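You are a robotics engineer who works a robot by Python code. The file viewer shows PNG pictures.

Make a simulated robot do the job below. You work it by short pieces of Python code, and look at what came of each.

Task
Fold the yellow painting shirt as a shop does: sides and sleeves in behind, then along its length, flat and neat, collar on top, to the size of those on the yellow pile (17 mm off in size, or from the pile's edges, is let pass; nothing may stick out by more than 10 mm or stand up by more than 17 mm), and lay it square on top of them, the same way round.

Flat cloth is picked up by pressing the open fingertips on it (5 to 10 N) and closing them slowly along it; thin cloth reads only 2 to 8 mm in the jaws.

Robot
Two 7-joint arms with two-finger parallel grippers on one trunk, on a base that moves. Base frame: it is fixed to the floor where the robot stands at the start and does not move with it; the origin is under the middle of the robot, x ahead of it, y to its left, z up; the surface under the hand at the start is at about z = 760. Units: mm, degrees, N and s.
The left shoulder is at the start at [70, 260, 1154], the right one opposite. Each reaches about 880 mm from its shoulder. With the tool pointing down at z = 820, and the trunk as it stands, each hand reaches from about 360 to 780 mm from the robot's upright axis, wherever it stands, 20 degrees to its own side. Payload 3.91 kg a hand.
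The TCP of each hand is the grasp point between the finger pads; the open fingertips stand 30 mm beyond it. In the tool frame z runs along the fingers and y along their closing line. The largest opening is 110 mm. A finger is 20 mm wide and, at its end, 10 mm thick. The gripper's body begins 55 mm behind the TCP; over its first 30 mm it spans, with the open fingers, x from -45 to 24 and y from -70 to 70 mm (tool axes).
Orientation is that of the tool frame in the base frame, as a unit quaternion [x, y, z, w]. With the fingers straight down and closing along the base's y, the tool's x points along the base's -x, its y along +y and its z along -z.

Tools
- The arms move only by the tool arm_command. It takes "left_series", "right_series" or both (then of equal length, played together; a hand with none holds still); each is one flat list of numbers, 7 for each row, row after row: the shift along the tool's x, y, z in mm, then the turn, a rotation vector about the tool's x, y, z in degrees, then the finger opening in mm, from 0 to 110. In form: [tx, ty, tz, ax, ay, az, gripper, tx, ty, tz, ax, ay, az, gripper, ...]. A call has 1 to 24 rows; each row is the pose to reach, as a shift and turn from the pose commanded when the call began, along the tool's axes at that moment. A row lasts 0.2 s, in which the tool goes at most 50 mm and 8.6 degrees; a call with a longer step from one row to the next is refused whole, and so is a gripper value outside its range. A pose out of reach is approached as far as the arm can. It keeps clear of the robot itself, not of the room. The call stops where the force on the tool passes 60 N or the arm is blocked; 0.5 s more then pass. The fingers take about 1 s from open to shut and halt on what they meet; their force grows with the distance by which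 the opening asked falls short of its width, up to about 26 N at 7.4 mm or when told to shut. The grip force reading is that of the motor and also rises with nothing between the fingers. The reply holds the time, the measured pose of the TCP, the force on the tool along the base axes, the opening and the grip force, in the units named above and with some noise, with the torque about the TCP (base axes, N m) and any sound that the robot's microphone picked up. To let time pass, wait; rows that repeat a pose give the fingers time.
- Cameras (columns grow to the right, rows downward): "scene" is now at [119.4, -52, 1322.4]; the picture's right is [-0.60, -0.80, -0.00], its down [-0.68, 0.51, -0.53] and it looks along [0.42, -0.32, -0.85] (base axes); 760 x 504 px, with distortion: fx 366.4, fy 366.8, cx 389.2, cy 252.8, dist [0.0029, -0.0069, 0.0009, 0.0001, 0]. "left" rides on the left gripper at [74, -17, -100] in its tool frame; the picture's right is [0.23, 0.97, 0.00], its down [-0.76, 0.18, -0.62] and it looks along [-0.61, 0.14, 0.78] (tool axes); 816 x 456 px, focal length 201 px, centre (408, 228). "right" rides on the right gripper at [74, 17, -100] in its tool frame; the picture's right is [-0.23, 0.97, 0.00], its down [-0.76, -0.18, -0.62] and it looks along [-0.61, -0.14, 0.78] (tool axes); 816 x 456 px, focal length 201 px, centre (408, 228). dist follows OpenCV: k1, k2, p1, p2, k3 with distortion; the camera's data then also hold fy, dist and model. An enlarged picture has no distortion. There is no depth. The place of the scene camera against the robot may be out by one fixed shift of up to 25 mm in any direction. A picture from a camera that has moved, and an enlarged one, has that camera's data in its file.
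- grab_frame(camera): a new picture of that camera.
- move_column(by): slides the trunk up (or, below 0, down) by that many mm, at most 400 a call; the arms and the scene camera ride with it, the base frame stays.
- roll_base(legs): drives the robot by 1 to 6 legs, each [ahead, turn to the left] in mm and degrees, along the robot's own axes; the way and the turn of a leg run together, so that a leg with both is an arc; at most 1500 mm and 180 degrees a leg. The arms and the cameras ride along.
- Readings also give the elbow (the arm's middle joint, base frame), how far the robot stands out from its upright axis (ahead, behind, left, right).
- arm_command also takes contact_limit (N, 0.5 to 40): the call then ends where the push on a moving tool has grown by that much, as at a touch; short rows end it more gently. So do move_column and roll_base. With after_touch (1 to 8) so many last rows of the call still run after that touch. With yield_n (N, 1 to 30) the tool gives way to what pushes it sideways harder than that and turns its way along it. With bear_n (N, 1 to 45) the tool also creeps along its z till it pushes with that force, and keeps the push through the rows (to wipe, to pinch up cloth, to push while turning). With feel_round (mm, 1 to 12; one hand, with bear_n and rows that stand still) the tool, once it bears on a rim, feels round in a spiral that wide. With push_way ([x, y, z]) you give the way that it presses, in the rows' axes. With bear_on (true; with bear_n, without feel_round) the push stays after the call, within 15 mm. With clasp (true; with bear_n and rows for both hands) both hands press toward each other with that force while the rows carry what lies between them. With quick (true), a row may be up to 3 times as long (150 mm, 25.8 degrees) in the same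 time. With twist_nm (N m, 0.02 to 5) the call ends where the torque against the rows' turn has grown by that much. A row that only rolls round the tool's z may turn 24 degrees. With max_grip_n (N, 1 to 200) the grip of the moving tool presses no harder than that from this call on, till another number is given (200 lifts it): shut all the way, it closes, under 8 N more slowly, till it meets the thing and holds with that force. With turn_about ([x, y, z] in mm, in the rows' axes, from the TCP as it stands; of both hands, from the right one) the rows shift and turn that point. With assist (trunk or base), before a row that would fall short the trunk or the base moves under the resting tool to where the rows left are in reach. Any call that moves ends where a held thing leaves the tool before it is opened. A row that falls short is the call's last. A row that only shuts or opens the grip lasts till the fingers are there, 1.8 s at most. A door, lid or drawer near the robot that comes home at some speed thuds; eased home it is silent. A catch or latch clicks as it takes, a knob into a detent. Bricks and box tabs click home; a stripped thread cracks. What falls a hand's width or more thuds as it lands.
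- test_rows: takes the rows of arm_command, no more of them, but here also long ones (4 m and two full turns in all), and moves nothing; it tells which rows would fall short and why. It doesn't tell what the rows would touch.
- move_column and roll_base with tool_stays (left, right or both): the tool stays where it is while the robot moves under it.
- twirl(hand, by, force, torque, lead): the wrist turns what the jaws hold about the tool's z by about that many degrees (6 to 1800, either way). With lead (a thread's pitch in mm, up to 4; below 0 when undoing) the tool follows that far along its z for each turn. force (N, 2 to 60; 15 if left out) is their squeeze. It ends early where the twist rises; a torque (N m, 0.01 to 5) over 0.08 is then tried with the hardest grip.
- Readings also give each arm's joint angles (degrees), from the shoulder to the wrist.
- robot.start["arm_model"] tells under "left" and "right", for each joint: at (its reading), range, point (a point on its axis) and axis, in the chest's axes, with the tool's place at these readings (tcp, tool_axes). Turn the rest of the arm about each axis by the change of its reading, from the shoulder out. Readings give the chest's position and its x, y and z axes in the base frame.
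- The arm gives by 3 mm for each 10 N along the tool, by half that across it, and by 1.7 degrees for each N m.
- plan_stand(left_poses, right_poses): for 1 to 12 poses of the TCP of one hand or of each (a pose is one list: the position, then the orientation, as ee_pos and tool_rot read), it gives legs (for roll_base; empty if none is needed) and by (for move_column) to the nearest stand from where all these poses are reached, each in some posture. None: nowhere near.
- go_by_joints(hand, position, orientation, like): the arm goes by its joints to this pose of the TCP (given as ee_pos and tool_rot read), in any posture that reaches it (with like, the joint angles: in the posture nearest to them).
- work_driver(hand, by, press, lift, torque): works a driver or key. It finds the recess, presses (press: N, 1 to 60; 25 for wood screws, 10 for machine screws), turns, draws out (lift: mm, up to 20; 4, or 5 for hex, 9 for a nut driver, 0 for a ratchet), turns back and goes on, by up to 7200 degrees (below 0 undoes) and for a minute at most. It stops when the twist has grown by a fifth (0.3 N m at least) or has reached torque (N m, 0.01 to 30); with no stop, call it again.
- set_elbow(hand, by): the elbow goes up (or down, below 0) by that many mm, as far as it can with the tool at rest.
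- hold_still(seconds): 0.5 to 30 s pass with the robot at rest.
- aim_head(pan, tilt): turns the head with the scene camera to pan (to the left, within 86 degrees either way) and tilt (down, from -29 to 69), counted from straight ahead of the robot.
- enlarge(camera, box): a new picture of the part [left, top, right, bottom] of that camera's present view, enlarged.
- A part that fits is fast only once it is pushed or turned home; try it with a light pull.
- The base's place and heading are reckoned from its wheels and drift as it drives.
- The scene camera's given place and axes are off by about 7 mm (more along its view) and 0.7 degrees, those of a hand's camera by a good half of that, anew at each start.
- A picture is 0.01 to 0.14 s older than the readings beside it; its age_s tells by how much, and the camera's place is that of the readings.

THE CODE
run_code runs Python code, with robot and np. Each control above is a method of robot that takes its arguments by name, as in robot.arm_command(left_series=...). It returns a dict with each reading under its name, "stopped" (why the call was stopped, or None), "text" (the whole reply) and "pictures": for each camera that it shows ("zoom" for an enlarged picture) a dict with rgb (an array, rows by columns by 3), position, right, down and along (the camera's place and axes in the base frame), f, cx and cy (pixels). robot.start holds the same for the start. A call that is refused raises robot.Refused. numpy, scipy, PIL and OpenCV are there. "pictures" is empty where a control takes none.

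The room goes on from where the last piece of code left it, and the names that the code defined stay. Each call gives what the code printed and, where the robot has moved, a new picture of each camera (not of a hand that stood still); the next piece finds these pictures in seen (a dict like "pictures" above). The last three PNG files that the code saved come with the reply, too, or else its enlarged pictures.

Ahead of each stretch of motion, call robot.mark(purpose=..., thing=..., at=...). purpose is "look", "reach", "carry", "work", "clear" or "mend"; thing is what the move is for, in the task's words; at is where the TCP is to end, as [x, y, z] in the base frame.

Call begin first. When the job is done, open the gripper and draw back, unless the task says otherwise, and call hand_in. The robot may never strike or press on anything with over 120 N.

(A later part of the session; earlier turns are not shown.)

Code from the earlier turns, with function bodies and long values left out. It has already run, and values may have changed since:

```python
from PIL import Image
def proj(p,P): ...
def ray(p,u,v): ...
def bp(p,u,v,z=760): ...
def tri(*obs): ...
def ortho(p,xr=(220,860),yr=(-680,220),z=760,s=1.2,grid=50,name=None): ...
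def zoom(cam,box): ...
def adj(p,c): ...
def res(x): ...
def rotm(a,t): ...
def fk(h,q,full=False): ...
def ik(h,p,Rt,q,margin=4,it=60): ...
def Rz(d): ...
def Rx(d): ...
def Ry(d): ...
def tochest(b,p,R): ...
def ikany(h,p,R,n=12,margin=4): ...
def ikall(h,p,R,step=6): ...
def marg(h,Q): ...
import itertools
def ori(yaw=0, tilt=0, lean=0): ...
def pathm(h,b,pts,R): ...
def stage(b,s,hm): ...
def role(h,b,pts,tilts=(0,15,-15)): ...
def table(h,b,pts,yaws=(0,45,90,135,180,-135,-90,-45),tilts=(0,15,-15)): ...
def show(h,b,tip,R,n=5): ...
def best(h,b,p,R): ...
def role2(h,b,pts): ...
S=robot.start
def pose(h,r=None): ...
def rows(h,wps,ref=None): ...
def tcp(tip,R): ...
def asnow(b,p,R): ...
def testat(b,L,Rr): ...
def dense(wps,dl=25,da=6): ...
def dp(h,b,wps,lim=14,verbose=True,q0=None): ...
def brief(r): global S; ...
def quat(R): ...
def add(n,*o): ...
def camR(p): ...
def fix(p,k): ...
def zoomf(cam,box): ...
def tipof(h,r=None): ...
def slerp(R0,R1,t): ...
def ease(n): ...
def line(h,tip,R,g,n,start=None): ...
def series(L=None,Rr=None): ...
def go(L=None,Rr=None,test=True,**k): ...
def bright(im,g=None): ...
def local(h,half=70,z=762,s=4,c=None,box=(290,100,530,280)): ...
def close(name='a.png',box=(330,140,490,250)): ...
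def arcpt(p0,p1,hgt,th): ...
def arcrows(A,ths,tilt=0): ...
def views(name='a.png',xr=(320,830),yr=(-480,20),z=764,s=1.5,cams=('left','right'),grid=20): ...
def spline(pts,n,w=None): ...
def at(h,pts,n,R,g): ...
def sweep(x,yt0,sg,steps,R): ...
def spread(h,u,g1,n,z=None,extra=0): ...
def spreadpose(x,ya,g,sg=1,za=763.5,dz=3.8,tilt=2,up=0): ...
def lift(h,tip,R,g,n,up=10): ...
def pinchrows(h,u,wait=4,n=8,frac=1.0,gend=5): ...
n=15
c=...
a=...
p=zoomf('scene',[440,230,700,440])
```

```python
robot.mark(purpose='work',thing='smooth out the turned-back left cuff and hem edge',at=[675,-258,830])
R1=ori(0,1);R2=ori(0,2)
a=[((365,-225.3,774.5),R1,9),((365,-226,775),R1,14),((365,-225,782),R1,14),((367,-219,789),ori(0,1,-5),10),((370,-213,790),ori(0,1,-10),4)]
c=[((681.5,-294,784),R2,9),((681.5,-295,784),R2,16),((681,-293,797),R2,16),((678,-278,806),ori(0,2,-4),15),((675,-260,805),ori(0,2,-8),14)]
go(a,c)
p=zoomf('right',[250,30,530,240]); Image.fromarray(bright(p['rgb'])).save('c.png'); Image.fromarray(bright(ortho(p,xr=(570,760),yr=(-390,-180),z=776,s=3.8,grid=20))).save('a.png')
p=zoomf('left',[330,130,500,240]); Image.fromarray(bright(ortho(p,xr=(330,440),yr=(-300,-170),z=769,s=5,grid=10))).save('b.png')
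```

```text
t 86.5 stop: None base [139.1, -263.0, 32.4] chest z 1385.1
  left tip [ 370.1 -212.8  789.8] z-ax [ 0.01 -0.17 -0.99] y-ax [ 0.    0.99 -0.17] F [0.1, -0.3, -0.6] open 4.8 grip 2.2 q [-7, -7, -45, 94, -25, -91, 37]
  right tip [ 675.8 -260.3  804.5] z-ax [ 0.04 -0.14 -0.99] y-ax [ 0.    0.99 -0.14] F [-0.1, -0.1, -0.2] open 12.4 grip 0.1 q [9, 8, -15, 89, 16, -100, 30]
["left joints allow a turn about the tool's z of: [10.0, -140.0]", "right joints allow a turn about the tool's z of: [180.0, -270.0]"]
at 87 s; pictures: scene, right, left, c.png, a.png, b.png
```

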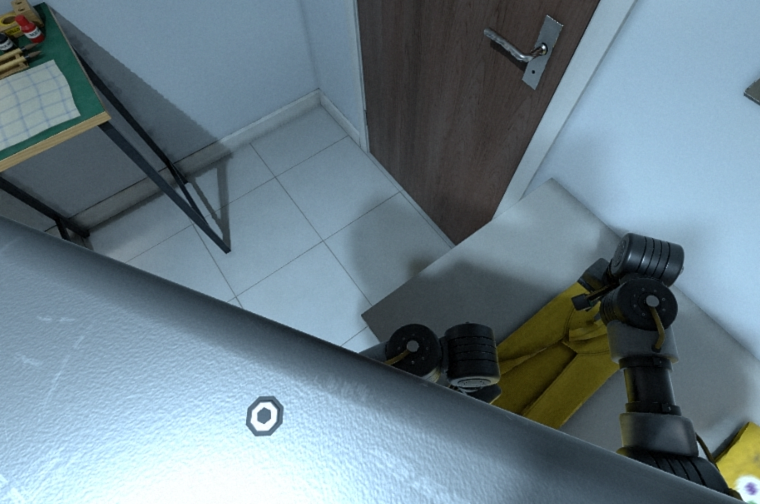

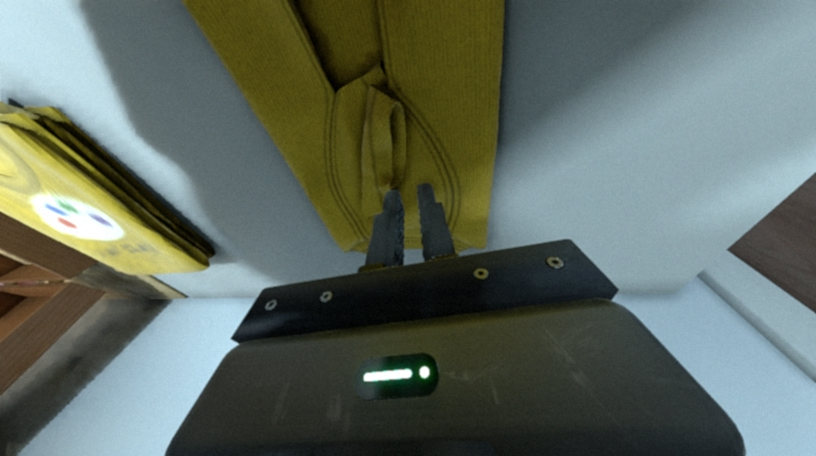

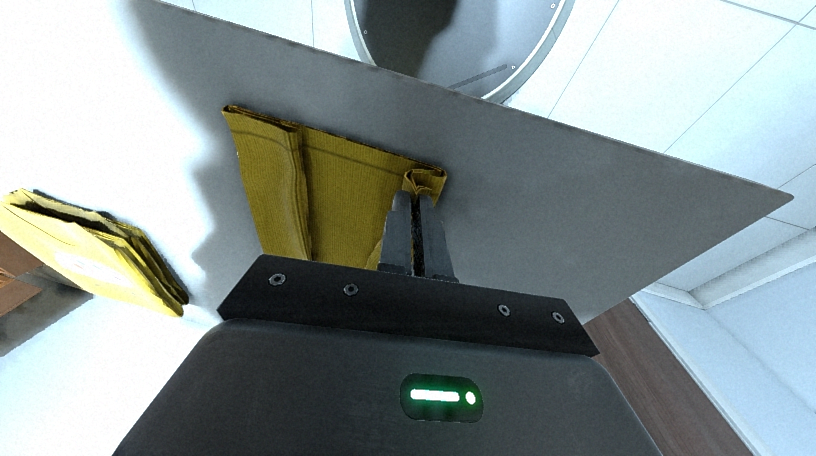

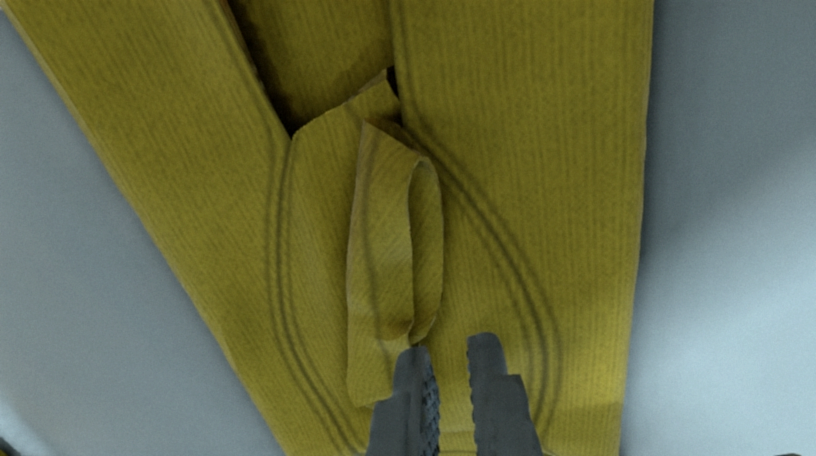

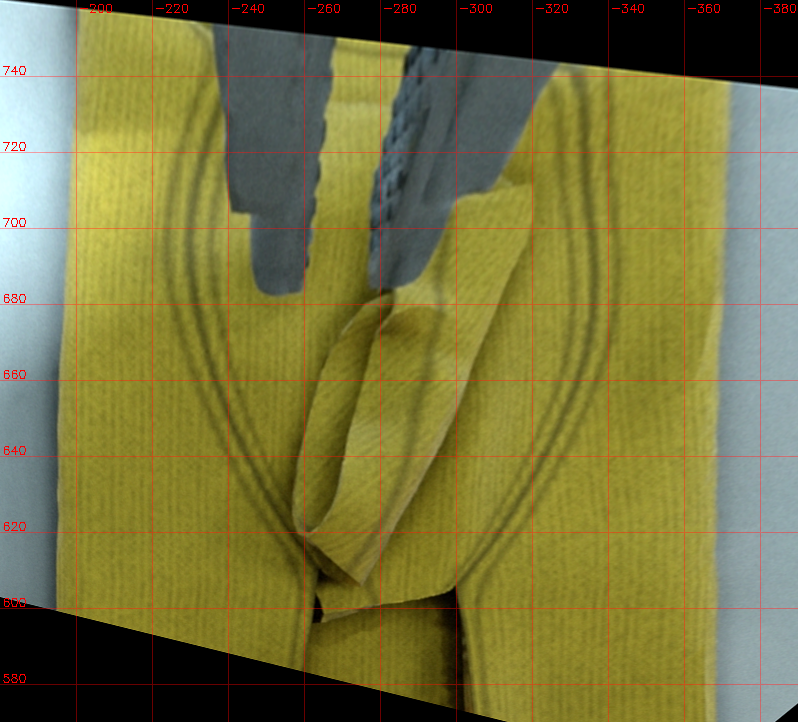

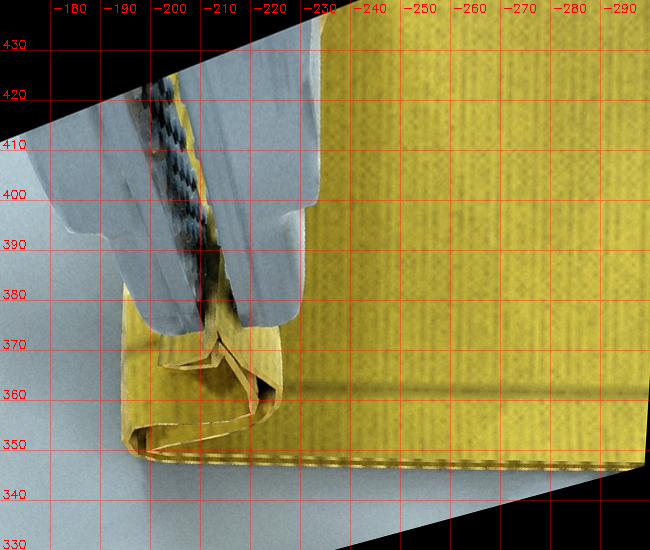

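```python
a=[((369,-220,786),ori(0,1,-7),4),((366,-226,779),ori(0,1,-3),4),((365,-227,775),ori(0,1,0),4),((365,-228,775),R1,16),((365,-231,775),R1,26),((365,-231,775),R1,26),((365,-231,783),R1,26),((366,-228,796),ori(0,1,-4),26),((369,-217,800),ori(0,1,-8),20),((370,-210,798),ori(0,1,-11),10)]
sp=lambda g,up=0: spreadpose(668,-254,g,sg=-1,za=766,up=up)
c=line('right',*sp(14,up=16),3)+[sp(14,u) for u in(7,1,0,0)]+[sp(g) for g in(18,23,28)]
go(a,c)
p=zoomf('right',[250,60,530,260]); Image.fromarray(bright(p['rgb'])).save('c.png'); Image.fromarray(bright(ortho(p,xr=(570,760),yr=(-390,-180),z=772,s=3.8,grid=20))).save('a.png')
p=zoomf('left',[330,110,500,230]); Image.fromarray(bright(ortho(p,xr=(330,440),yr=(-300,-170),z=769,s=5,grid=10))).save('b.png')
```

```text
t 89.4 stop: None base [139.1, -263.0, 32.4] chest z 1385.1
  left tip [ 369.3 -209.7  798.1] z-ax [ 0.01 -0.2  -0.98] y-ax [ 0.    0.98 -0.2 ] F [-0.3, 0.0, -0.5] open 10.0 grip 0.1 q [-9, -8, -42, 96, -24, -92, 33]
  right tip [ 667.9 -266.6  769.7] z-ax [ 0.04 -0.1  -0.99] y-ax [ 0.01  1.   -0.1 ] F [-0.6, 1.3, 3.8] open 28.4 grip 0.1 q [6, 5, -10, 86, 15, -93, 27]
["left joints allow a turn about the tool's z of: [10.0, -140.0]", "right joints allow a turn about the tool's z of: [210.0, -280.0]"]
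at 89 s; pictures: scene, right, left, c.png, a.png, b.png
```

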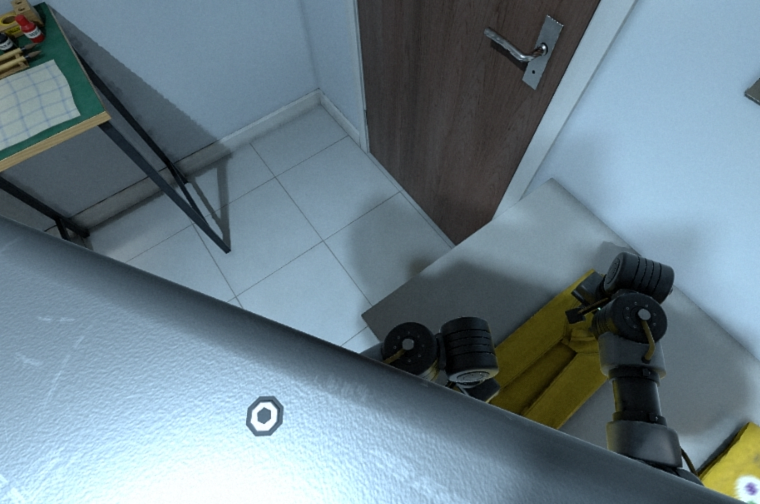

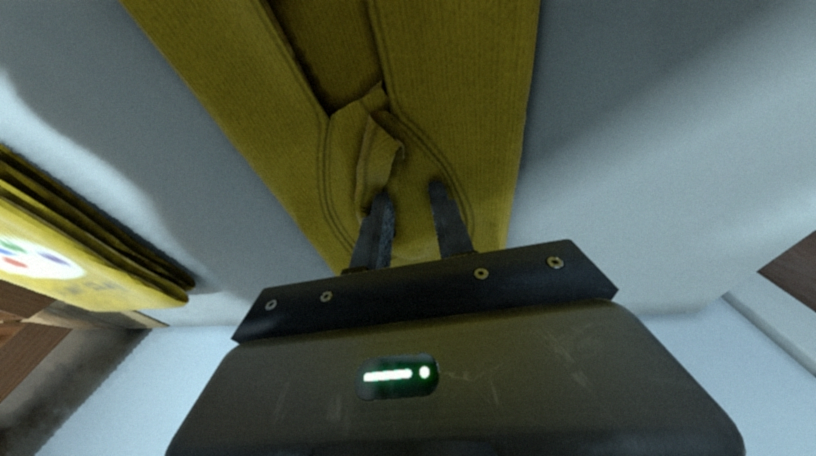

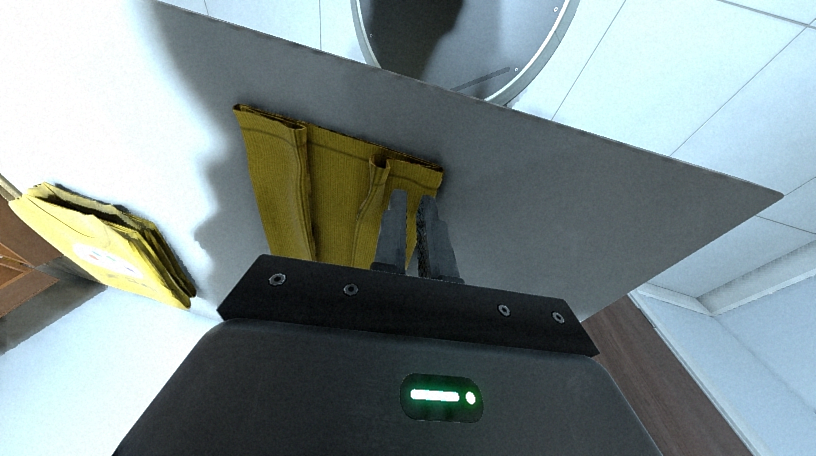

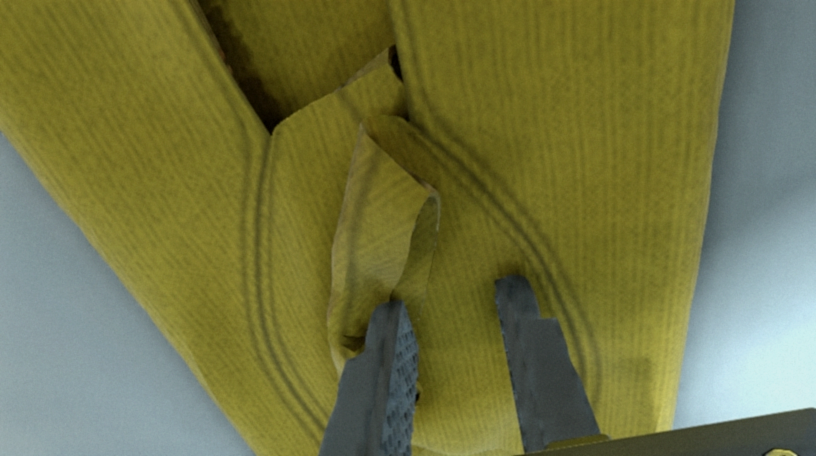

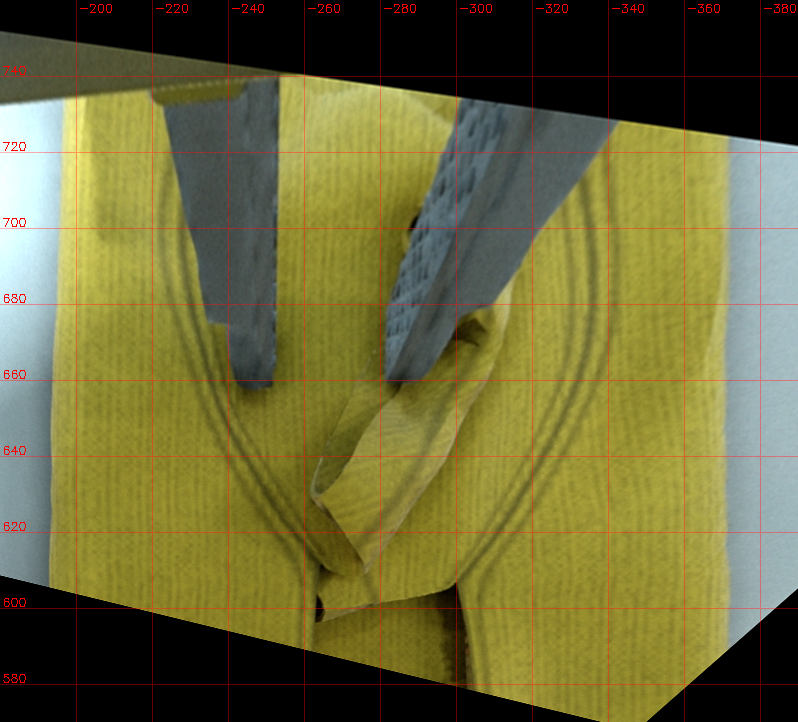

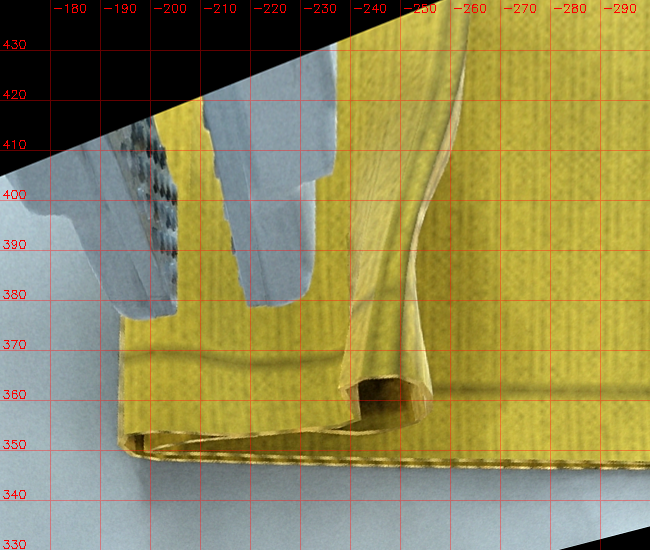

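```python
sh=lambda g,up=0: spreadpose(369,-212,g,sg=-1,za=763.5,dz=4,tilt=1,up=up)
a=[sh(10,22),sh(14,12),sh(14,4),sh(14,0),sh(14,0)]+[sh(g) for g in(20,27,34,41,48,55,61)]
c=[sp(g) for g in np.linspace(34,106,12)]
go(a,c)
p=zoomf('right',[230,40,570,260]); Image.fromarray(bright(p['rgb'])).save('c.png')
p=zoomf('left',[230,100,520,260]); Image.fromarray(bright(p['rgb'])).save('b.png')
```

```text
t 92.2 stop: None base [139.1, -263.0, 32.4] chest z 1385.1
  left tip [ 368.8 -241.8  766.1] z-ax [ 0.03 -0.05 -1.  ] y-ax [ 0.    1.   -0.05] F [0.2, 1.1, 3.2] open 61.2 grip 0.6 q [1, -6, -64, 85, -15, -88, 47]
  right tip [ 667.9 -305.9  768.6] z-ax [ 0.03 -0.03 -1.  ] y-ax [-0.    1.   -0.03] F [-0.1, 1.8, 4.6] open 106.4 grip 0.6 q [2, 3, 3, 90, 12, -91, 18]
["left joints allow a turn about the tool's z of: [60.0, -80.0]", "right joints allow a turn about the tool's z of: [220.0, -270.0]"]
at 92 s; pictures: scene, right, left, c.png, b.png
```

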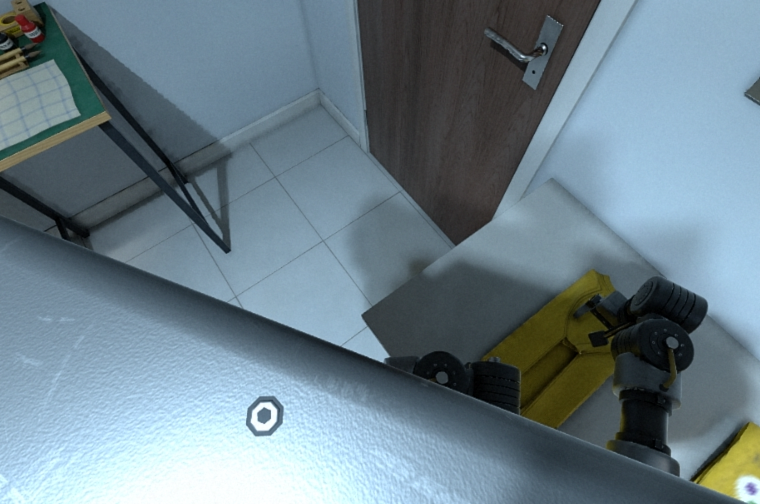

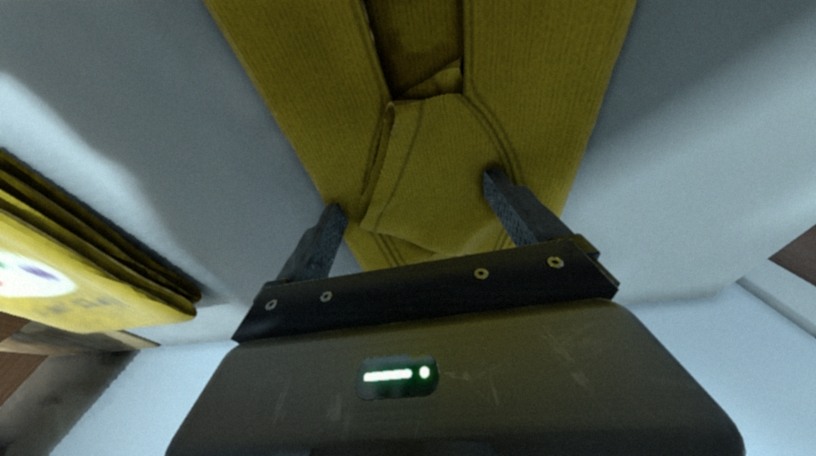

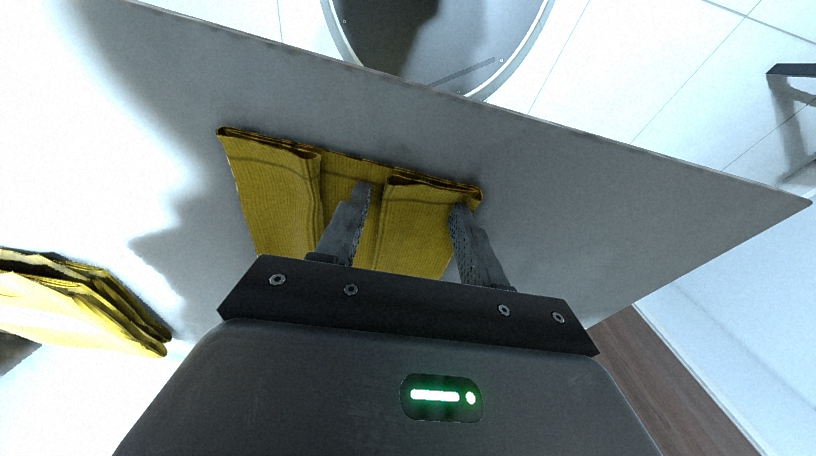

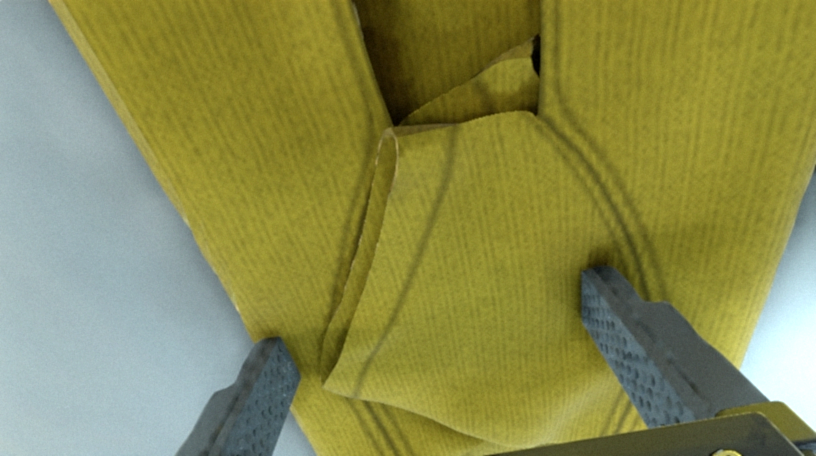

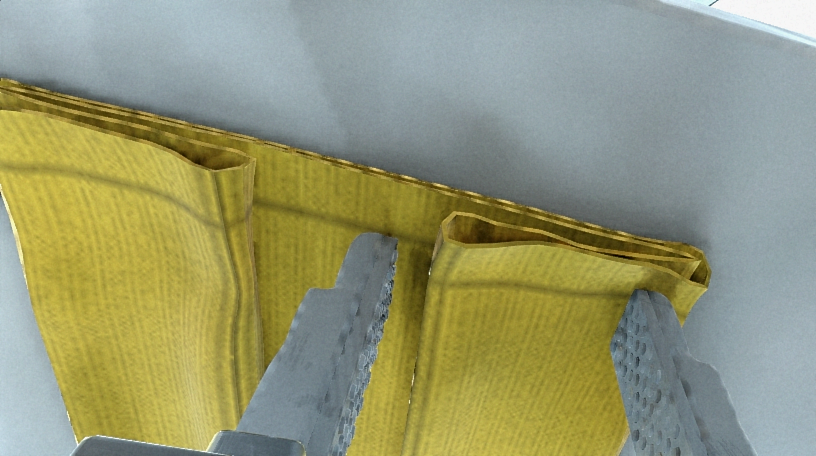

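```python
def o3(h,lean=0,splay=0,yaw=0):
    # closing along x, camera outward; lean>0: fingers point away from the robot; splay>0: wrist outward
    return Rz(yaw)@Ry(-lean)@ori(-90 if h=='left' else 90,splay)
def S3(h,yc=-285,le=(15,35,20),sp_=8):
    y=yc+(68 if h=='left' else -68)
    return [((738,y,810),o3(h,10,sp_)),((738,y,763),o3(h,0,sp_)),((720,y,763),o3(h,0,sp_)),((640,y,845),o3(h,le[0],sp_)),((560,y,925),o3(h,le[1],sp_)),((400,y,780),o3(h,le[2],sp_))]
for b in itertools.product((100,139),(-263,),(0,),(1260,1300,1340,1370)):
    print(b,[[round(dp(h,b,S3(h,le=le),verbose=False)[0]) for h in('left','right')] for le in((0,0,0),(10,20,0),(15,30,10),(20,40,25),(25,50,45))])
```

```text
(100, -263, 0, 1260) [[-1, 11], [-1, 11], [3, -1], [-1, -1], [-1, -1]]
(100, -263, 0, 1300) [[-1, -1], [-1, 2], [-1, 11], [-1, 11], [-1, -1]]
(100, -263, 0, 1340) [[-1, -1], [-1, -1], [-1, -1], [-1, -1], [-1, -1]]
(100, -263, 0, 1370) [[-1, -1], [-1, -1], [-1, -1], [-1, -1], [-1, -1]]
(139, -263, 0, 1260) [[17, -1], [-1, -1], [-1, -1], [-1, -1], [-1, -1]]
(139, -263, 0, 1300) [[16, 20], [16, 0], [8, -1], [9, -1], [6, -1]]
(139, -263, 0, 1340) [[-1, 4], [8, 8], [12, 13], [13, 14], [10, 10]]
(139, -263, 0, 1370) [[-1, -1], [-1, 5], [-1, 5], [-1, -1], [-1, -1]]
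at 92 s; pictures: none, as the robot has not moved
```

```python
print(S['t'], S['robot x, y, heading'])
for b,le in (((139,-263,0,1335),(18,35,18)),((139,-263,0,1300),(0,0,0))):
    for h in('left','right'):
        print(b,le,h); dp(h,b,S3(h,le=le))
def S4(h,yc=-285,sp_=8,le=30,hw=58):
    y=yc+(hw if h=='left' else -hw)
    return [((530,y,820),o3(h,10,sp_)),((530,y,768),o3(h,0,sp_)),((510,y,768),o3(h,0,sp_)),((440,y,880),o3(h,le*0.6,sp_)),((420,y,1000),o3(h,le,sp_))]
def S5(h,yc=-658,sp_=8,le=30,hw=58):
    y=yc+(hw if h=='left' else -hw)
    return [((530,y,1000),o3(h,le,sp_)),((550,y,950),o3(h,le*0.8,sp_)),((711,y,800),o3(h,0,sp_)),((735,y,800),o3(h,0,sp_))]
for z in (1335,1385,1425):
    print('S4',z,[[round(dp(h,(139,-263,0,z),S4(h,le=le),verbose=False)[0]) for h in('left','right')] for le in(0,15,30,45)])
    print('S5',z,[[round(dp(h,(139,-658,0,z),S5(h,le=le),verbose=False)[0]) for h in('left','right')] for le in(0,15,30,45)])
```

```text
92.2 [139.1, -263.0, 32.4]
(139, -263, 0, 1335) (18, 35, 18) left
  margin 13.4
     [ 738 -217  810] [38, -3, -23, 56, -58, -72, -11] [ 463.  -35. 1055.]
     [ 688. -217.  796.] [28, -7, -12, 67, -57, -83, -19] [ 409.  -56. 1017.]
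     [ 592. -217.  893.] [9, 6, -37, 117, -19, -93, -35] [290.  15. 965.]
     [ 507. -217.  877.] [16, 20, -66, 125, -12, -94, -11] [322. 102. 988.]
     [ 400. -217.  780.] [14, 24, -82, 118, -9, -86, 1] [301. 122. 989.]
(139, -263, 0, 1335) (18, 35, 18) right
  margin 12.7
     [ 738 -353  810] [30, -6, -7, 66, -43, -83, -39] [ 421. -480. 1023.]
     [ 688. -353.  796.] [21, -9, -4, 76, -35, -90, -49] [ 371. -462.  997.]
     [ 592. -353.  893.] [1, 1, -20, 120, -29, -92, -43] [ 247. -516.  957.]
     [ 507. -353.  877.] [16, 28, -68, 129, 2, -91, -21] [ 316. -675. 1004.]
     [ 400. -353.  780.] [14, 31, -85, 122, 6, -82, -11] [ 293. -691. 1005.]
(139, -263, 0, 1300) (0, 0, 0) left
  margin 16.3
     [ 738 -217  810] [79, 4, -115, 66, -50, -6, 63] [ 578.   -2. 1212.]
     [ 688. -217.  796.] [77, 4, -115, 67, -54, 1, 65] [ 576.   -3. 1203.]
     [ 592. -217.  893.] [89, 10, -114, 103, -58, -6, 91] [ 586.   37. 1283.]
     [ 507. -217.  877.] [87, 8, -117, 118, -58, -17, 105] [ 586.   22. 1267.]
     [ 400. -217.  780.] [67, 4, -121, 118, -62, -38, 109] [ 5.530e+02 -1.000e+00  1.138e+03]
(139, -263, 0, 1300) (0, 0, 0) right
  margin 19.8
     [ 738 -353  810] [73, 13, -102, 69, -57, -13, 53] [ 567. -576. 1185.]
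     [ 688. -353.  796.] [76, 11, -112, 71, -56, -1, 61] [ 572. -566. 1199.]
     [ 592. -353.  893.] [92, 16, -119, 108, -54, -6, 89] [ 581. -599. 1299.]
     [ 507. -353.  877.] [86, 16, -116, 122, -60, -19, 101] [ 579. -599. 1260.]
     [ 400. -353.  780.] [70, 10, -127, 123, -56, -40, 105] [ 557. -563. 1154.]
S4 1335 [[1, -1], [-1, -1], [-1, -1], [-1, -1]]
S5 1335 [[20, 20], [-1, -1], [-1, -1], [-1, -1]]
S4 1385 [[-1, -1], [-1, -1], [-1, -1], [-1, -1]]
S5 1385 [[14, 14], [14, 14], [10, 10], [-1, -1]]
S4 1425 [[14, 9], [6, -1], [-1, -1], [-1, -1]]
S5 1425 [[-1, -1], [-1, -1], [-1, -1], [-1, -1]]
at 92 s; pictures: none, as the robot has not moved
```

```python
b3=(139,-263,0,1335)
for sp_ in (0,5,10):
    L=[((560,-217,900),o3('left',25,sp_))]+S3('left',le=(18,35,18),sp_=sp_)
    Rr=[((600,-420,900),o3('right',25,sp_))]+S3('right',le=(18,35,18),sp_=sp_)
    print(sp_,testat(b3,L,Rr))
def S4(h,yc=-285,sp_=8,le=30,hw=58):
    y=yc+(hw if h=='left' else -hw)
    return [((530,y,820),o3(h,10,sp_)),((530,y,768),o3(h,0,sp_)),((510,y,768),o3(h,0,sp_)),((515,y,880),o3(h,le*0.5,sp_)),((530,y,1000),o3(h,le,sp_))]
for z in (1335,1385,1425):
    print('S4',z,[[round(dp(h,(139,-263,0,z),S4(h,le=le),verbose=False)[0]) for h in('left','right')] for le in(0,15,30,45)])
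```

```text
0 left hand would fall short: row 1, 2, 3, 4, 5, 6, 7 (row 1: the arm would meet the robot's body; short by 138.0 mm and 28.0 degrees; another posture of the arm reaches the last pose; with assist the robot looks for a place from which the rows are in reach)
right hand would fall short: row 6, 7 (row 6: the arm would meet the robot's body; short by 22.0 mm and 3.0 degrees; the last pose is in reach with the trunk moved by -550.0 mm; with assist the robot looks for a place from which the rows are in reach)
5 left hand would fall short: row 1, 2 (row 1: the arm would meet the robot's body; short by 118.0 mm and 24.0 degrees; another posture of the arm reaches the last pose; with assist the robot looks for a place from which the rows are in reach)
10 left hand would fall short: row 2, 3, 4, 5 (row 2: the arm would meet the robot's body; short by 101.0 mm and 7.0 degrees; another posture of the arm reaches the last pose; with assist the robot looks for a place from which the rows are in reach)
right hand would fall short: row 2, 3, 4, 5 (row 2: the arm would meet the robot's body; short by 73.0 mm and 7.0 degrees; the last pose is in reach with the trunk moved by -600.0 mm; with assist the robot looks for a place from which the rows are in reach)
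S4 1335 [[23, 19], [11, -1], [-1, -1], [-1, -1]]
S4 1385 [[24, 23], [17, 10], [8, -1], [-1, -1]]
S4 1425 [[26, 23], [21, 18], [16, 14], [16, 14]]
at 92 s; pictures: scene
```

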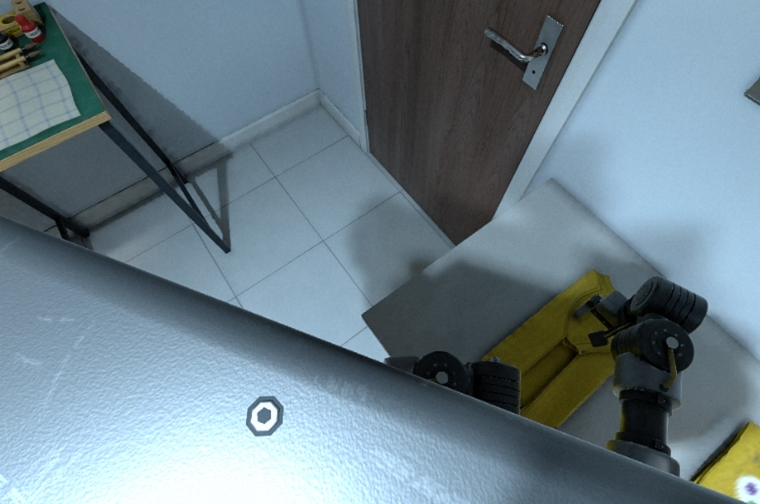

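```python
def short(t): 
    import re
    return ' | '.join(re.sub(r'; (another|the last|with assist).*','',l) for l in t.split('\n'))
def now2b(b,h,up=0):
    # present tip pose, expressed in the world of stand b
    p,R=pose(h); hd=S['robot x, y, heading'][2]; M=Rz(b[2]-hd)
    return M@(p+30*R[:,2]-S['chest position'])+[b[0],b[1],b[3]+up],M@R
for sp_ in (0,4,8,12):
    for le in ((18,35,18),(12,25,8)):
        L=[now2b(b3,'left',80),((520,-215,850),o3('left',15,sp_))]+S3('left',le=le,sp_=sp_)
        Rr=[now2b(b3,'right',80),((640,-480,850),o3('right',15,sp_,yaw=-40))]+S3('right',le=le,sp_=sp_)
        print(sp_,le,'both:',short(testat(b3,L,Rr)))
        print('     L:',short(testat(b3,L,None)),'  R:',short(testat(b3,None,Rr)))
```

```text
0 (18, 35, 18) both: left hand would fall short: row 2, 3, 4, 5, 6, 7, 8 (row 2: the arm would meet the robot's body; short by 150.0 mm and 39.0 degrees | right hand would fall short: row 2, 3, 4, 5, 6, 7, 8 (row 2: the arm would meet the robot's body; short by 81.0 mm and 49.0 degrees
     L: left hand would fall short: row 2, 3, 4, 5, 6, 7, 8 (row 2: the arm would meet the robot's body; short by 151.0 mm and 39.0 degrees   R: right hand would fall short: row 2, 3, 4, 5, 6, 7, 8 (row 2: the arm would meet the robot's body; short by 81.0 mm and 49.0 degrees
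0 (12, 25, 8) both: left hand would fall short: row 2, 3, 4, 5, 6, 7, 8 (row 2: the arm would meet the robot's body; short by 150.0 mm and 39.0 degrees | right hand would fall short: row 2, 3, 4, 5, 6, 7, 8 (row 2: the arm would meet the robot's body; short by 81.0 mm and 49.0 degrees
     L: left hand would fall short: row 2, 3, 4, 5, 6, 7, 8 (row 2: the arm would meet the robot's body; short by 151.0 mm and 39.0 degrees   R: right hand would fall short: row 2, 3, 4, 5, 6, 7, 8 (row 2: the arm would meet the robot's body; short by 81.0 mm and 49.0 degrees
4 (18, 35, 18) both: left hand would fall short: row 2, 3, 4, 5, 6, 7, 8 (row 2: the arm would meet the robot's body; short by 146.0 mm and 38.0 degrees | right hand would fall short: row 2, 3, 4, 5, 6, 7, 8 (row 2: the arm would meet the robot's body; short by 71.0 mm and 45.0 degrees
     L: left hand would fall short: row 2, 3, 4, 5, 6, 7, 8 (row 2: the arm would meet the robot's body; short by 145.0 mm and 38.0 degrees   R: right hand would fall short: row 2, 3, 4, 5, 6, 7, 8 (row 2: the arm would meet the robot's body; short by 71.0 mm and 45.0 degrees
4 (12, 25, 8) both: left hand would fall short: row 2, 3, 4, 5, 6, 7, 8 (row 2: the arm would meet the robot's body; short by 146.0 mm and 38.0 degrees | right hand would fall short: row 2, 3, 4, 5, 6, 7, 8 (row 2: the arm would meet the robot's body; short by 71.0 mm and 45.0 degrees
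     L: left hand would fall short: row 2, 3, 4, 5, 6, 7, 8 (row 2: the arm would meet the robot's body; short by 145.0 mm and 38.0 degrees   R: right hand would fall short: row 2, 3, 4, 5, 6, 7, 8 (row 2: the arm would meet the robot's body; short by 71.0 mm and 45.0 degrees
8 (18, 35, 18) both: left hand would fall short: row 2, 3, 4, 5, 6, 7, 8 (row 2: the arm would meet the robot's body; short by 140.0 mm and 36.0 degrees | right hand would fall short: row 2, 3, 6, 7, 8 (row 2: the arm would meet the robot's body; short by 60.0 mm and 39.0 degrees
     L: left hand would fall short: row 2, 3, 4, 5, 6, 7, 8 (row 2: the arm would meet the robot's body; short by 140.0 mm and 36.0 degrees   R: right hand would fall short: row 2, 3, 6, 7, 8 (row 2: the arm would meet the robot's body; short by 60.0 mm and 39.0 degrees
8 (12, 25, 8) both: left hand would fall short: row 2, 3, 4, 5, 6, 7, 8 (row 2: the arm would meet the robot's body; short by 140.0 mm and 36.0 degrees | right hand would fall short: row 2, 3, 6, 7, 8 (row 2: the arm would meet the robot's body; short by 60.0 mm and 39.0 degrees
     L: left hand would fall short: row 2, 3, 4, 5, 6, 7, 8 (row 2: the arm would meet the robot's body; short by 140.0 mm and 36.0 degrees   R: right hand would fall short: row 2, 3, 6, 7, 8 (row 2: the arm would meet the robot's body; short by 60.0 mm and 39.0 degrees
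12 (18, 35, 18) both: left hand would fall short: row 3, 4, 5, 6 (row 3: the arm would meet the robot's body; short by 176.0 mm and 4.0 degrees | right hand would fall short: row 6, 7, 8 (row 6: the arm would meet the robot's body; short by 30.0 mm and 5.0 degrees
     L: left hand would fall short: row 3, 4, 5, 6 (row 3: the arm would meet the robot's body; short by 176.0 mm and 4.0 degrees   R: right hand would fall short: row 6, 7, 8 (row 6: the arm would meet the robot's body; short by 30.0 mm and 5.0 degrees
12 (12, 25, 8) both: left hand would fall short: row 3, 4, 5, 6 (row 3: the arm would meet the robot's body; short by 176.0 mm and 4.0 degrees | right hand would fall short: row 6, 7, 8 (row 6: the arm would meet the robot's body; short by 49.0 mm and 6.0 degrees
     L: left hand would fall short: row 3, 4, 5, 6 (row 3: the arm would meet the robot's body; short by 176.0 mm and 4.0 degrees   R: right hand would fall short: row 6, 7, 8 (row 6: the arm would meet the robot's body; short by 49.0 mm and 6.0 degrees
at 92 s; pictures: scene
```

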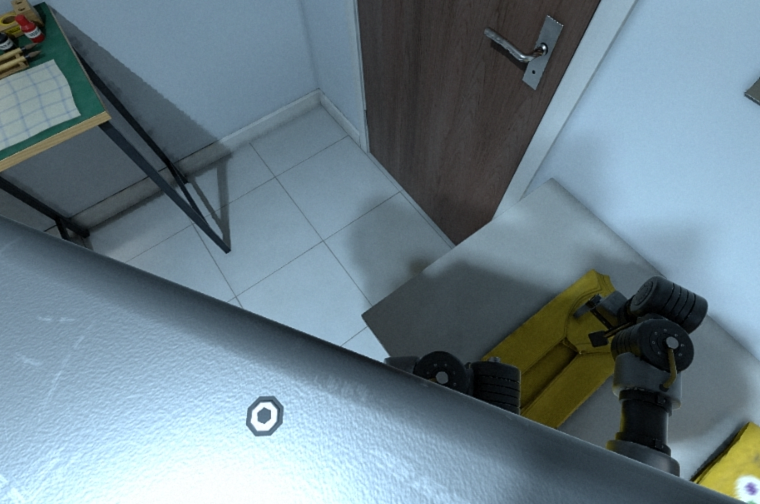

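```python
qup=np.array([78,8,-112,68,-54,-8,60.])
def S4(h,yc=-285,sp_=5,le=0,hw=58):
    y=yc+(hw if h=='left' else -hw)
    return [((530,y,820),o3(h,0,sp_)),((530,y,768),o3(h,0,sp_)),((510,y,768),o3(h,0,sp_)),((515,y,880),o3(h,le*0.5,sp_)),((530,y,1000),o3(h,le,sp_))]
for z in (1270,1300,1325):
    print(z,'S3',[round(dp(h,(139,-263,0,z),S3(h,le=(0,0,0),sp_=5),verbose=False)[0]) for h in('left','right')],
      'S4',[round(dp(h,(139,-263,0,z),S4(h),verbose=False)[0]) for h in('left','right')],
      'S5',[[round(dp(h,(bx,by,hd,z),S5(h,le=0,sp_=5),verbose=False)[0]) for h in('left','right')] for bx,by,hd in((139,-658,0),(139,-550,-12),(160,-470,-20),(170,-400,-28),(180,-330,-34))])
b3=(139,-263,0,1300)
for h in('left','right'):
    dp(h,b3,S4(h)); dp(h,(139,-640,0,1300),S5(h,le=0,sp_=5))
    show(h,b3,(690,-285+(85 if h=='left' else -85),900),o3(h,0,5),4)
```

```text
1270 S3 [17, 6] S4 [21, 5] S5 [[18, 18], [20, 15], [22, 11], [21, -1], [19, -1]]
1300 S3 [11, 17] S4 [22, 18] S5 [[19, 19], [22, 12], [21, 5], [21, -1], [19, -1]]
1325 S3 [-1, 9] S4 [24, 18] S5 [[20, 20], [23, 7], [21, -1], [21, -1], [18, -1]]
  margin 22.0
     [ 530 -227  820] [81, 4, -120, 104, -57, -16, 97] [ 582.   -2. 1227.]
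     [ 530. -227.  768.] [73, 5, -119, 96, -56, -20, 89] [ 568.    2. 1177.]
     [ 513. -227.  835.] [85, 2, -123, 109, -55, -17, 103] [ 585.  -13. 1250.]
     [ 518. -227.  904.] [93, 4, -118, 116, -59, -11, 109] [ 589.   -5. 1306.]
     [ 530. -227. 1000.] [113, 2, -122, 122, -47, 3, 115] [ 563.  -15. 1436.]
  margin 18.8
     [ 530 -600 1000] [115, 2, -124, 122, -45, 3, 115] [ 561. -393. 1442.]
     [ 550. -600.  950.] [102, 5, -119, 115, -55, -2, 107] [ 583. -374. 1363.]
     [ 604. -600.  900.] [97, 4, -124, 101, -51, 0, 95] [ 588. -380. 1326.]
     [ 657. -600.  850.] [84, 5, -115, 81, -59, -1, 77] [ 585. -376. 1248.]
     [ 735. -600.  800.] [73, -4, -104, 41, -65, 2, 47] [ 565. -437. 1182.]
   25 [94, 6, -122, 82, -55, 9, 78] [ 588.    8. 1308.]
   1 [76, 9, -86, 74, -83, -11, 63] [ 577.   29. 1211.]
  margin 17.7
     [ 530 -343  820] [80, 12, -118, 109, -59, -19, 93] [ 576. -575. 1218.]
     [ 530. -343.  768.] [72, 12, -118, 101, -56, -22, 85] [ 562. -576. 1172.]
     [ 513. -343.  835.] [84, 10, -122, 114, -57, -19, 99] [ 582. -564. 1241.]
     [ 518. -343.  904.] [97, 8, -125, 121, -52, -12, 107] [ 587. -551. 1329.]
     [ 530. -343. 1000.] [108, 12, -115, 126, -58, 0, 111] [ 571. -574. 1401.]
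  margin 17.5
     [ 530 -716 1000] [105, 12, -111, 126, -62, 0, 111] [ 575. -953. 1386.]
     [ 550. -716.  950.] [103, 9, -122, 119, -53, -3, 105] [ 580. -936. 1372.]
     [ 604. -716.  900.] [98, 9, -126, 104, -49, -1, 93] [ 586. -932. 1332.]
     [ 657. -716.  850.] [90, 7, -127, 87, -49, 3, 81] [ 588. -919. 1283.]
     [ 735. -716.  800.] [82, -1, -129, 56, -48, 15, 65] [ 580. -871. 1225.]
   25 [94, 12, -122, 86, -55, 7, 75] [ 585. -574. 1309.]
at 92 s; pictures: none, as the robot has not moved
```

```python
robot.mark(purpose='clear',thing='left side fold',at=[400,-190,910])
r=go(lift('left',(395,-185,880),ori(0,15),42,7),lift('right',(660,-290,885),ori(0,13),42,7))
if r:
    views('a.png',xr=(320,830),yr=(-440,-120),z=768,s=1.8)
```

```text
t 94.4 stop: None base [139.1, -263.0, 32.4] chest z 1385.1
  left tip [ 396.  -185.4  879.3] z-ax [ 0.26 -0.01 -0.97] y-ax [-0.    1.   -0.01] F [-0.1, -0.8, -0.5] open 41.0 grip 0.0 q [5, 2, -66, 111, -15, -100, 49]
  right tip [ 660.2 -291.2  883. ] z-ax [ 0.22 -0.01 -0.98] y-ax [-0.    1.   -0.01] F [0.1, 0.5, -0.1] open 41.6 grip 0.0 q [-1, 13, -12, 115, 13, -103, 33]
["left joints allow a turn about the tool's z of: [60.0, -160.0]", "right joints allow a turn about the tool's z of: [160.0, -30.0]"]
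at 94 s; pictures: scene, right, left, a.png
```

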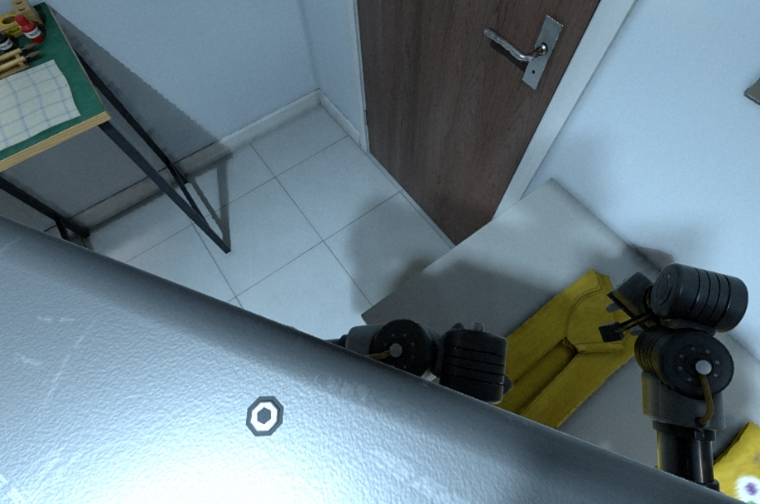

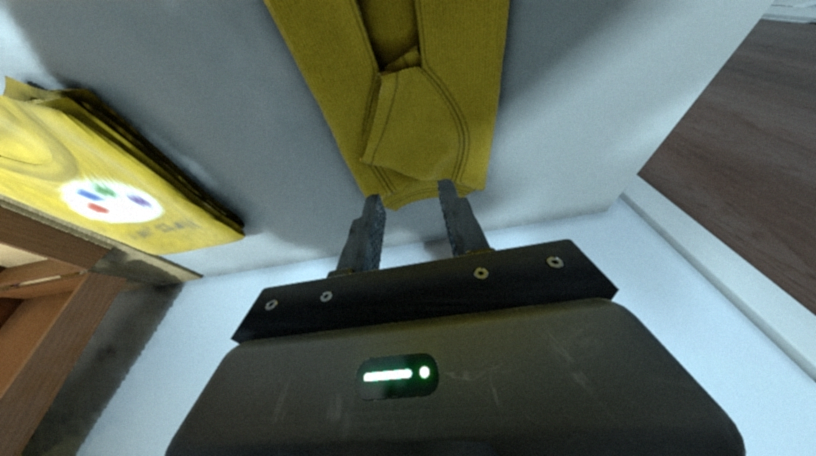

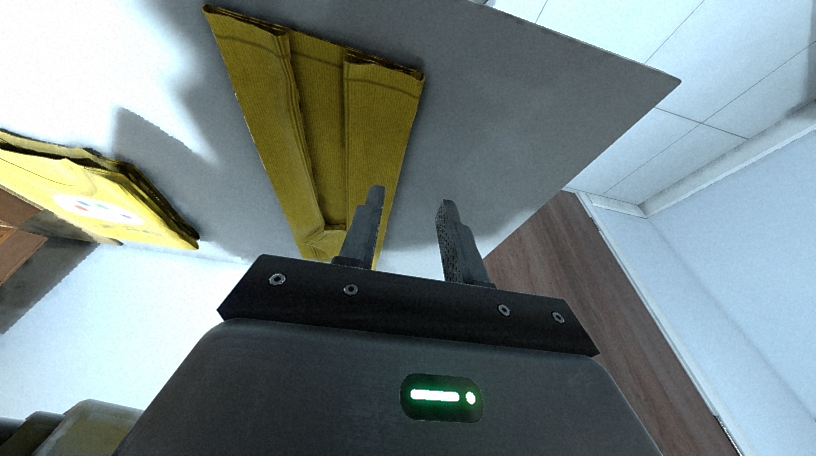

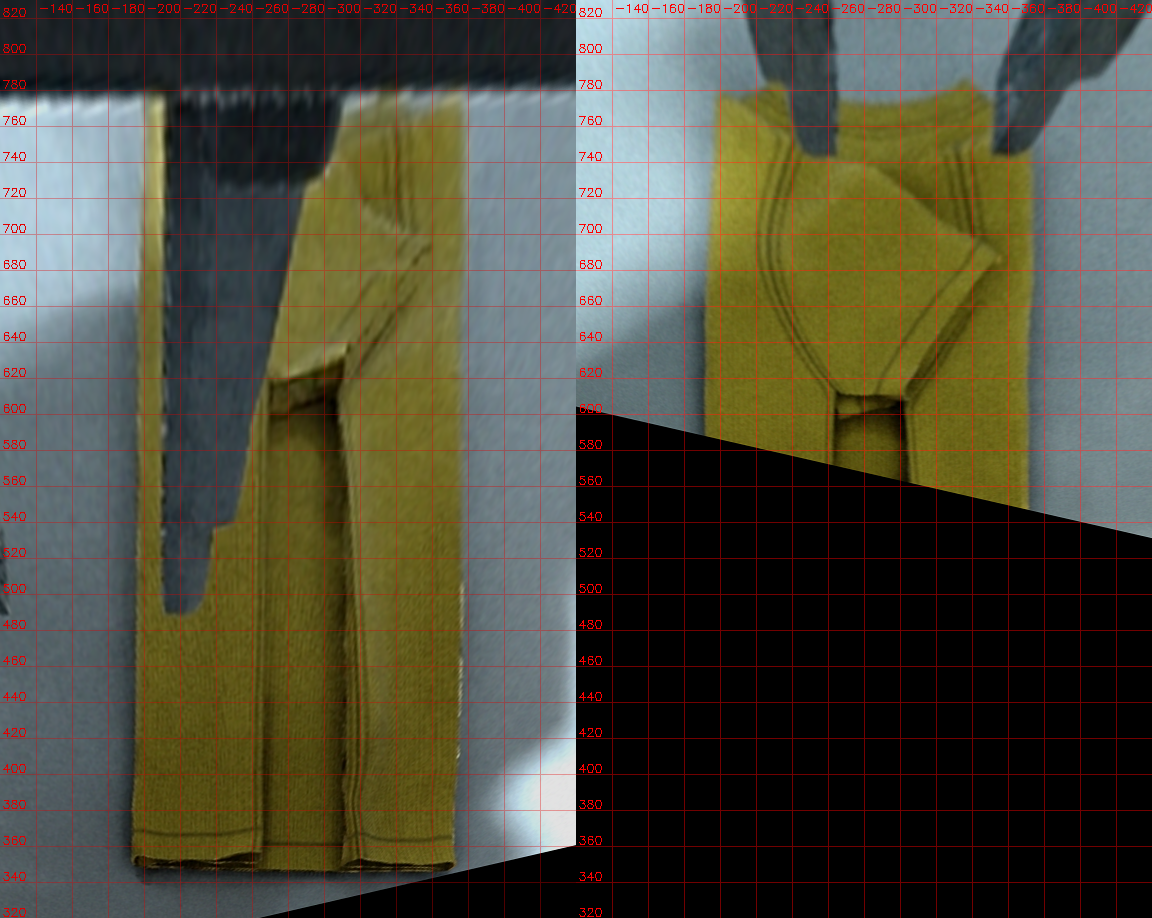

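```python
robot.mark(purpose='reach',thing='yellow painting shirt, shoulders',at=[738,-285,830])
brief(robot.roll_base(legs=[[0,-33.0]]))
brief(robot.aim_head(pan=0,tilt=63))
for h,y,like in(('right',-385,[94,12,-122,86,-55,7,75]),('left',-185,[94,6,-122,82,-55,9,78])):
    R=o3(h,0,5)
    brief(robot.go_by_joints(hand=h,position=[float(v) for v in tcp((700,y,975),R)],orientation=quat(R),like=like))
brief(robot.move_column(by=-92))
```

```text
t 96.7 stop: None base [138.7, -265.0, -0.0] chest z 1385.1
  left tip [ 399.1 -335.9  879.2] z-ax [ 0.21 -0.14 -0.97] y-ax [ 0.54  0.84 -0.01] F [-0.1, -0.5, -0.2] open 41.0 grip 0.0 q [5, 2, -66, 111, -15, -100, 49]
  right tip [ 564.5 -566.9  882.6] z-ax [ 0.18 -0.12 -0.98] y-ax [ 0.54  0.84 -0.01] F [-0.2, 0.4, -0.3] open 41.6 grip 0.1 q [-1, 13, -12, 115, 13, -103, 33]
t 98.0 stop: None base [138.7, -265.0, -0.0] chest z 1385.1
  left tip [ 399.2 -335.7  879.2] z-ax [ 0.21 -0.14 -0.97] y-ax [ 0.54  0.84 -0.01] F [0.0, -0.3, -0.5] open 41.0 grip 0.0 q [5, 2, -66, 111, -15, -100, 49]
  right tip [ 564.7 -566.6  882.7] z-ax [ 0.18 -0.12 -0.98] y-ax [ 0.54  0.84 -0.01] F [-0.3, 0.4, -0.4] open 41.6 grip 0.1 q [-1, 13, -12, 115, 13, -103, 33]
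t 101.8 stop: None base [138.7, -265.0, -0.0] chest z 1382.9
  left tip [ 399.4 -335.5  879.2] z-ax [ 0.21 -0.14 -0.97] y-ax [ 0.54  0.84 -0.01] F [-0.1, -0.5, -0.5] open 41.0 grip 0.1 q [5, 2, -66, 112, -15, -100, 48]
  right tip [ 700.6 -384.4  975.2] z-ax [-0.    0.09 -1.  ] y-ax [-1.  0.  0.] F [-0.2, 0.0, 0.1] open 41.6 grip 0.0 q [92, 13, -119, 83, -57, 7, 71]
t 105.5 stop: None base [138.7, -265.0, -0.0] chest z 1379.7
  left tip [ 700.6 -184.5  974.7] z-ax [-0.   -0.08 -1.  ] y-ax [ 1. -0. -0.] F [-0.2, 0.0, -0.3] open 41.0 grip 0.0 q [94, 7, -124, 81, -53, 10, 76]
  right tip [ 700.8 -384.6  975.2] z-ax [-0.    0.09 -1.  ] y-ax [-1.  0.  0.] F [-0.4, 0.2, -0.1] open 41.6 grip 0.0 q [92, 14, -119, 83, -57, 7, 71]
t 107.2 stop: None base [138.7, -265.0, -0.0] chest z 1288.0
  left tip [ 700.1 -185.2  883.3] z-ax [-0.   -0.08 -1.  ] y-ax [ 1. -0. -0.] F [0.0, -0.2, -0.2] open 41.0 grip 0.0 q [94, 7, -124, 80, -53, 10, 76]
  right tip [ 699.9 -384.7  883.3] z-ax [-0.    0.09 -1.  ] y-ax [-1.  0.  0.] F [-0.1, 0.1, -0.3] open 41.6 grip 0.1 q [92, 14, -119, 83, -57, 7, 71]
at 107 s; pictures: scene, right, left
```

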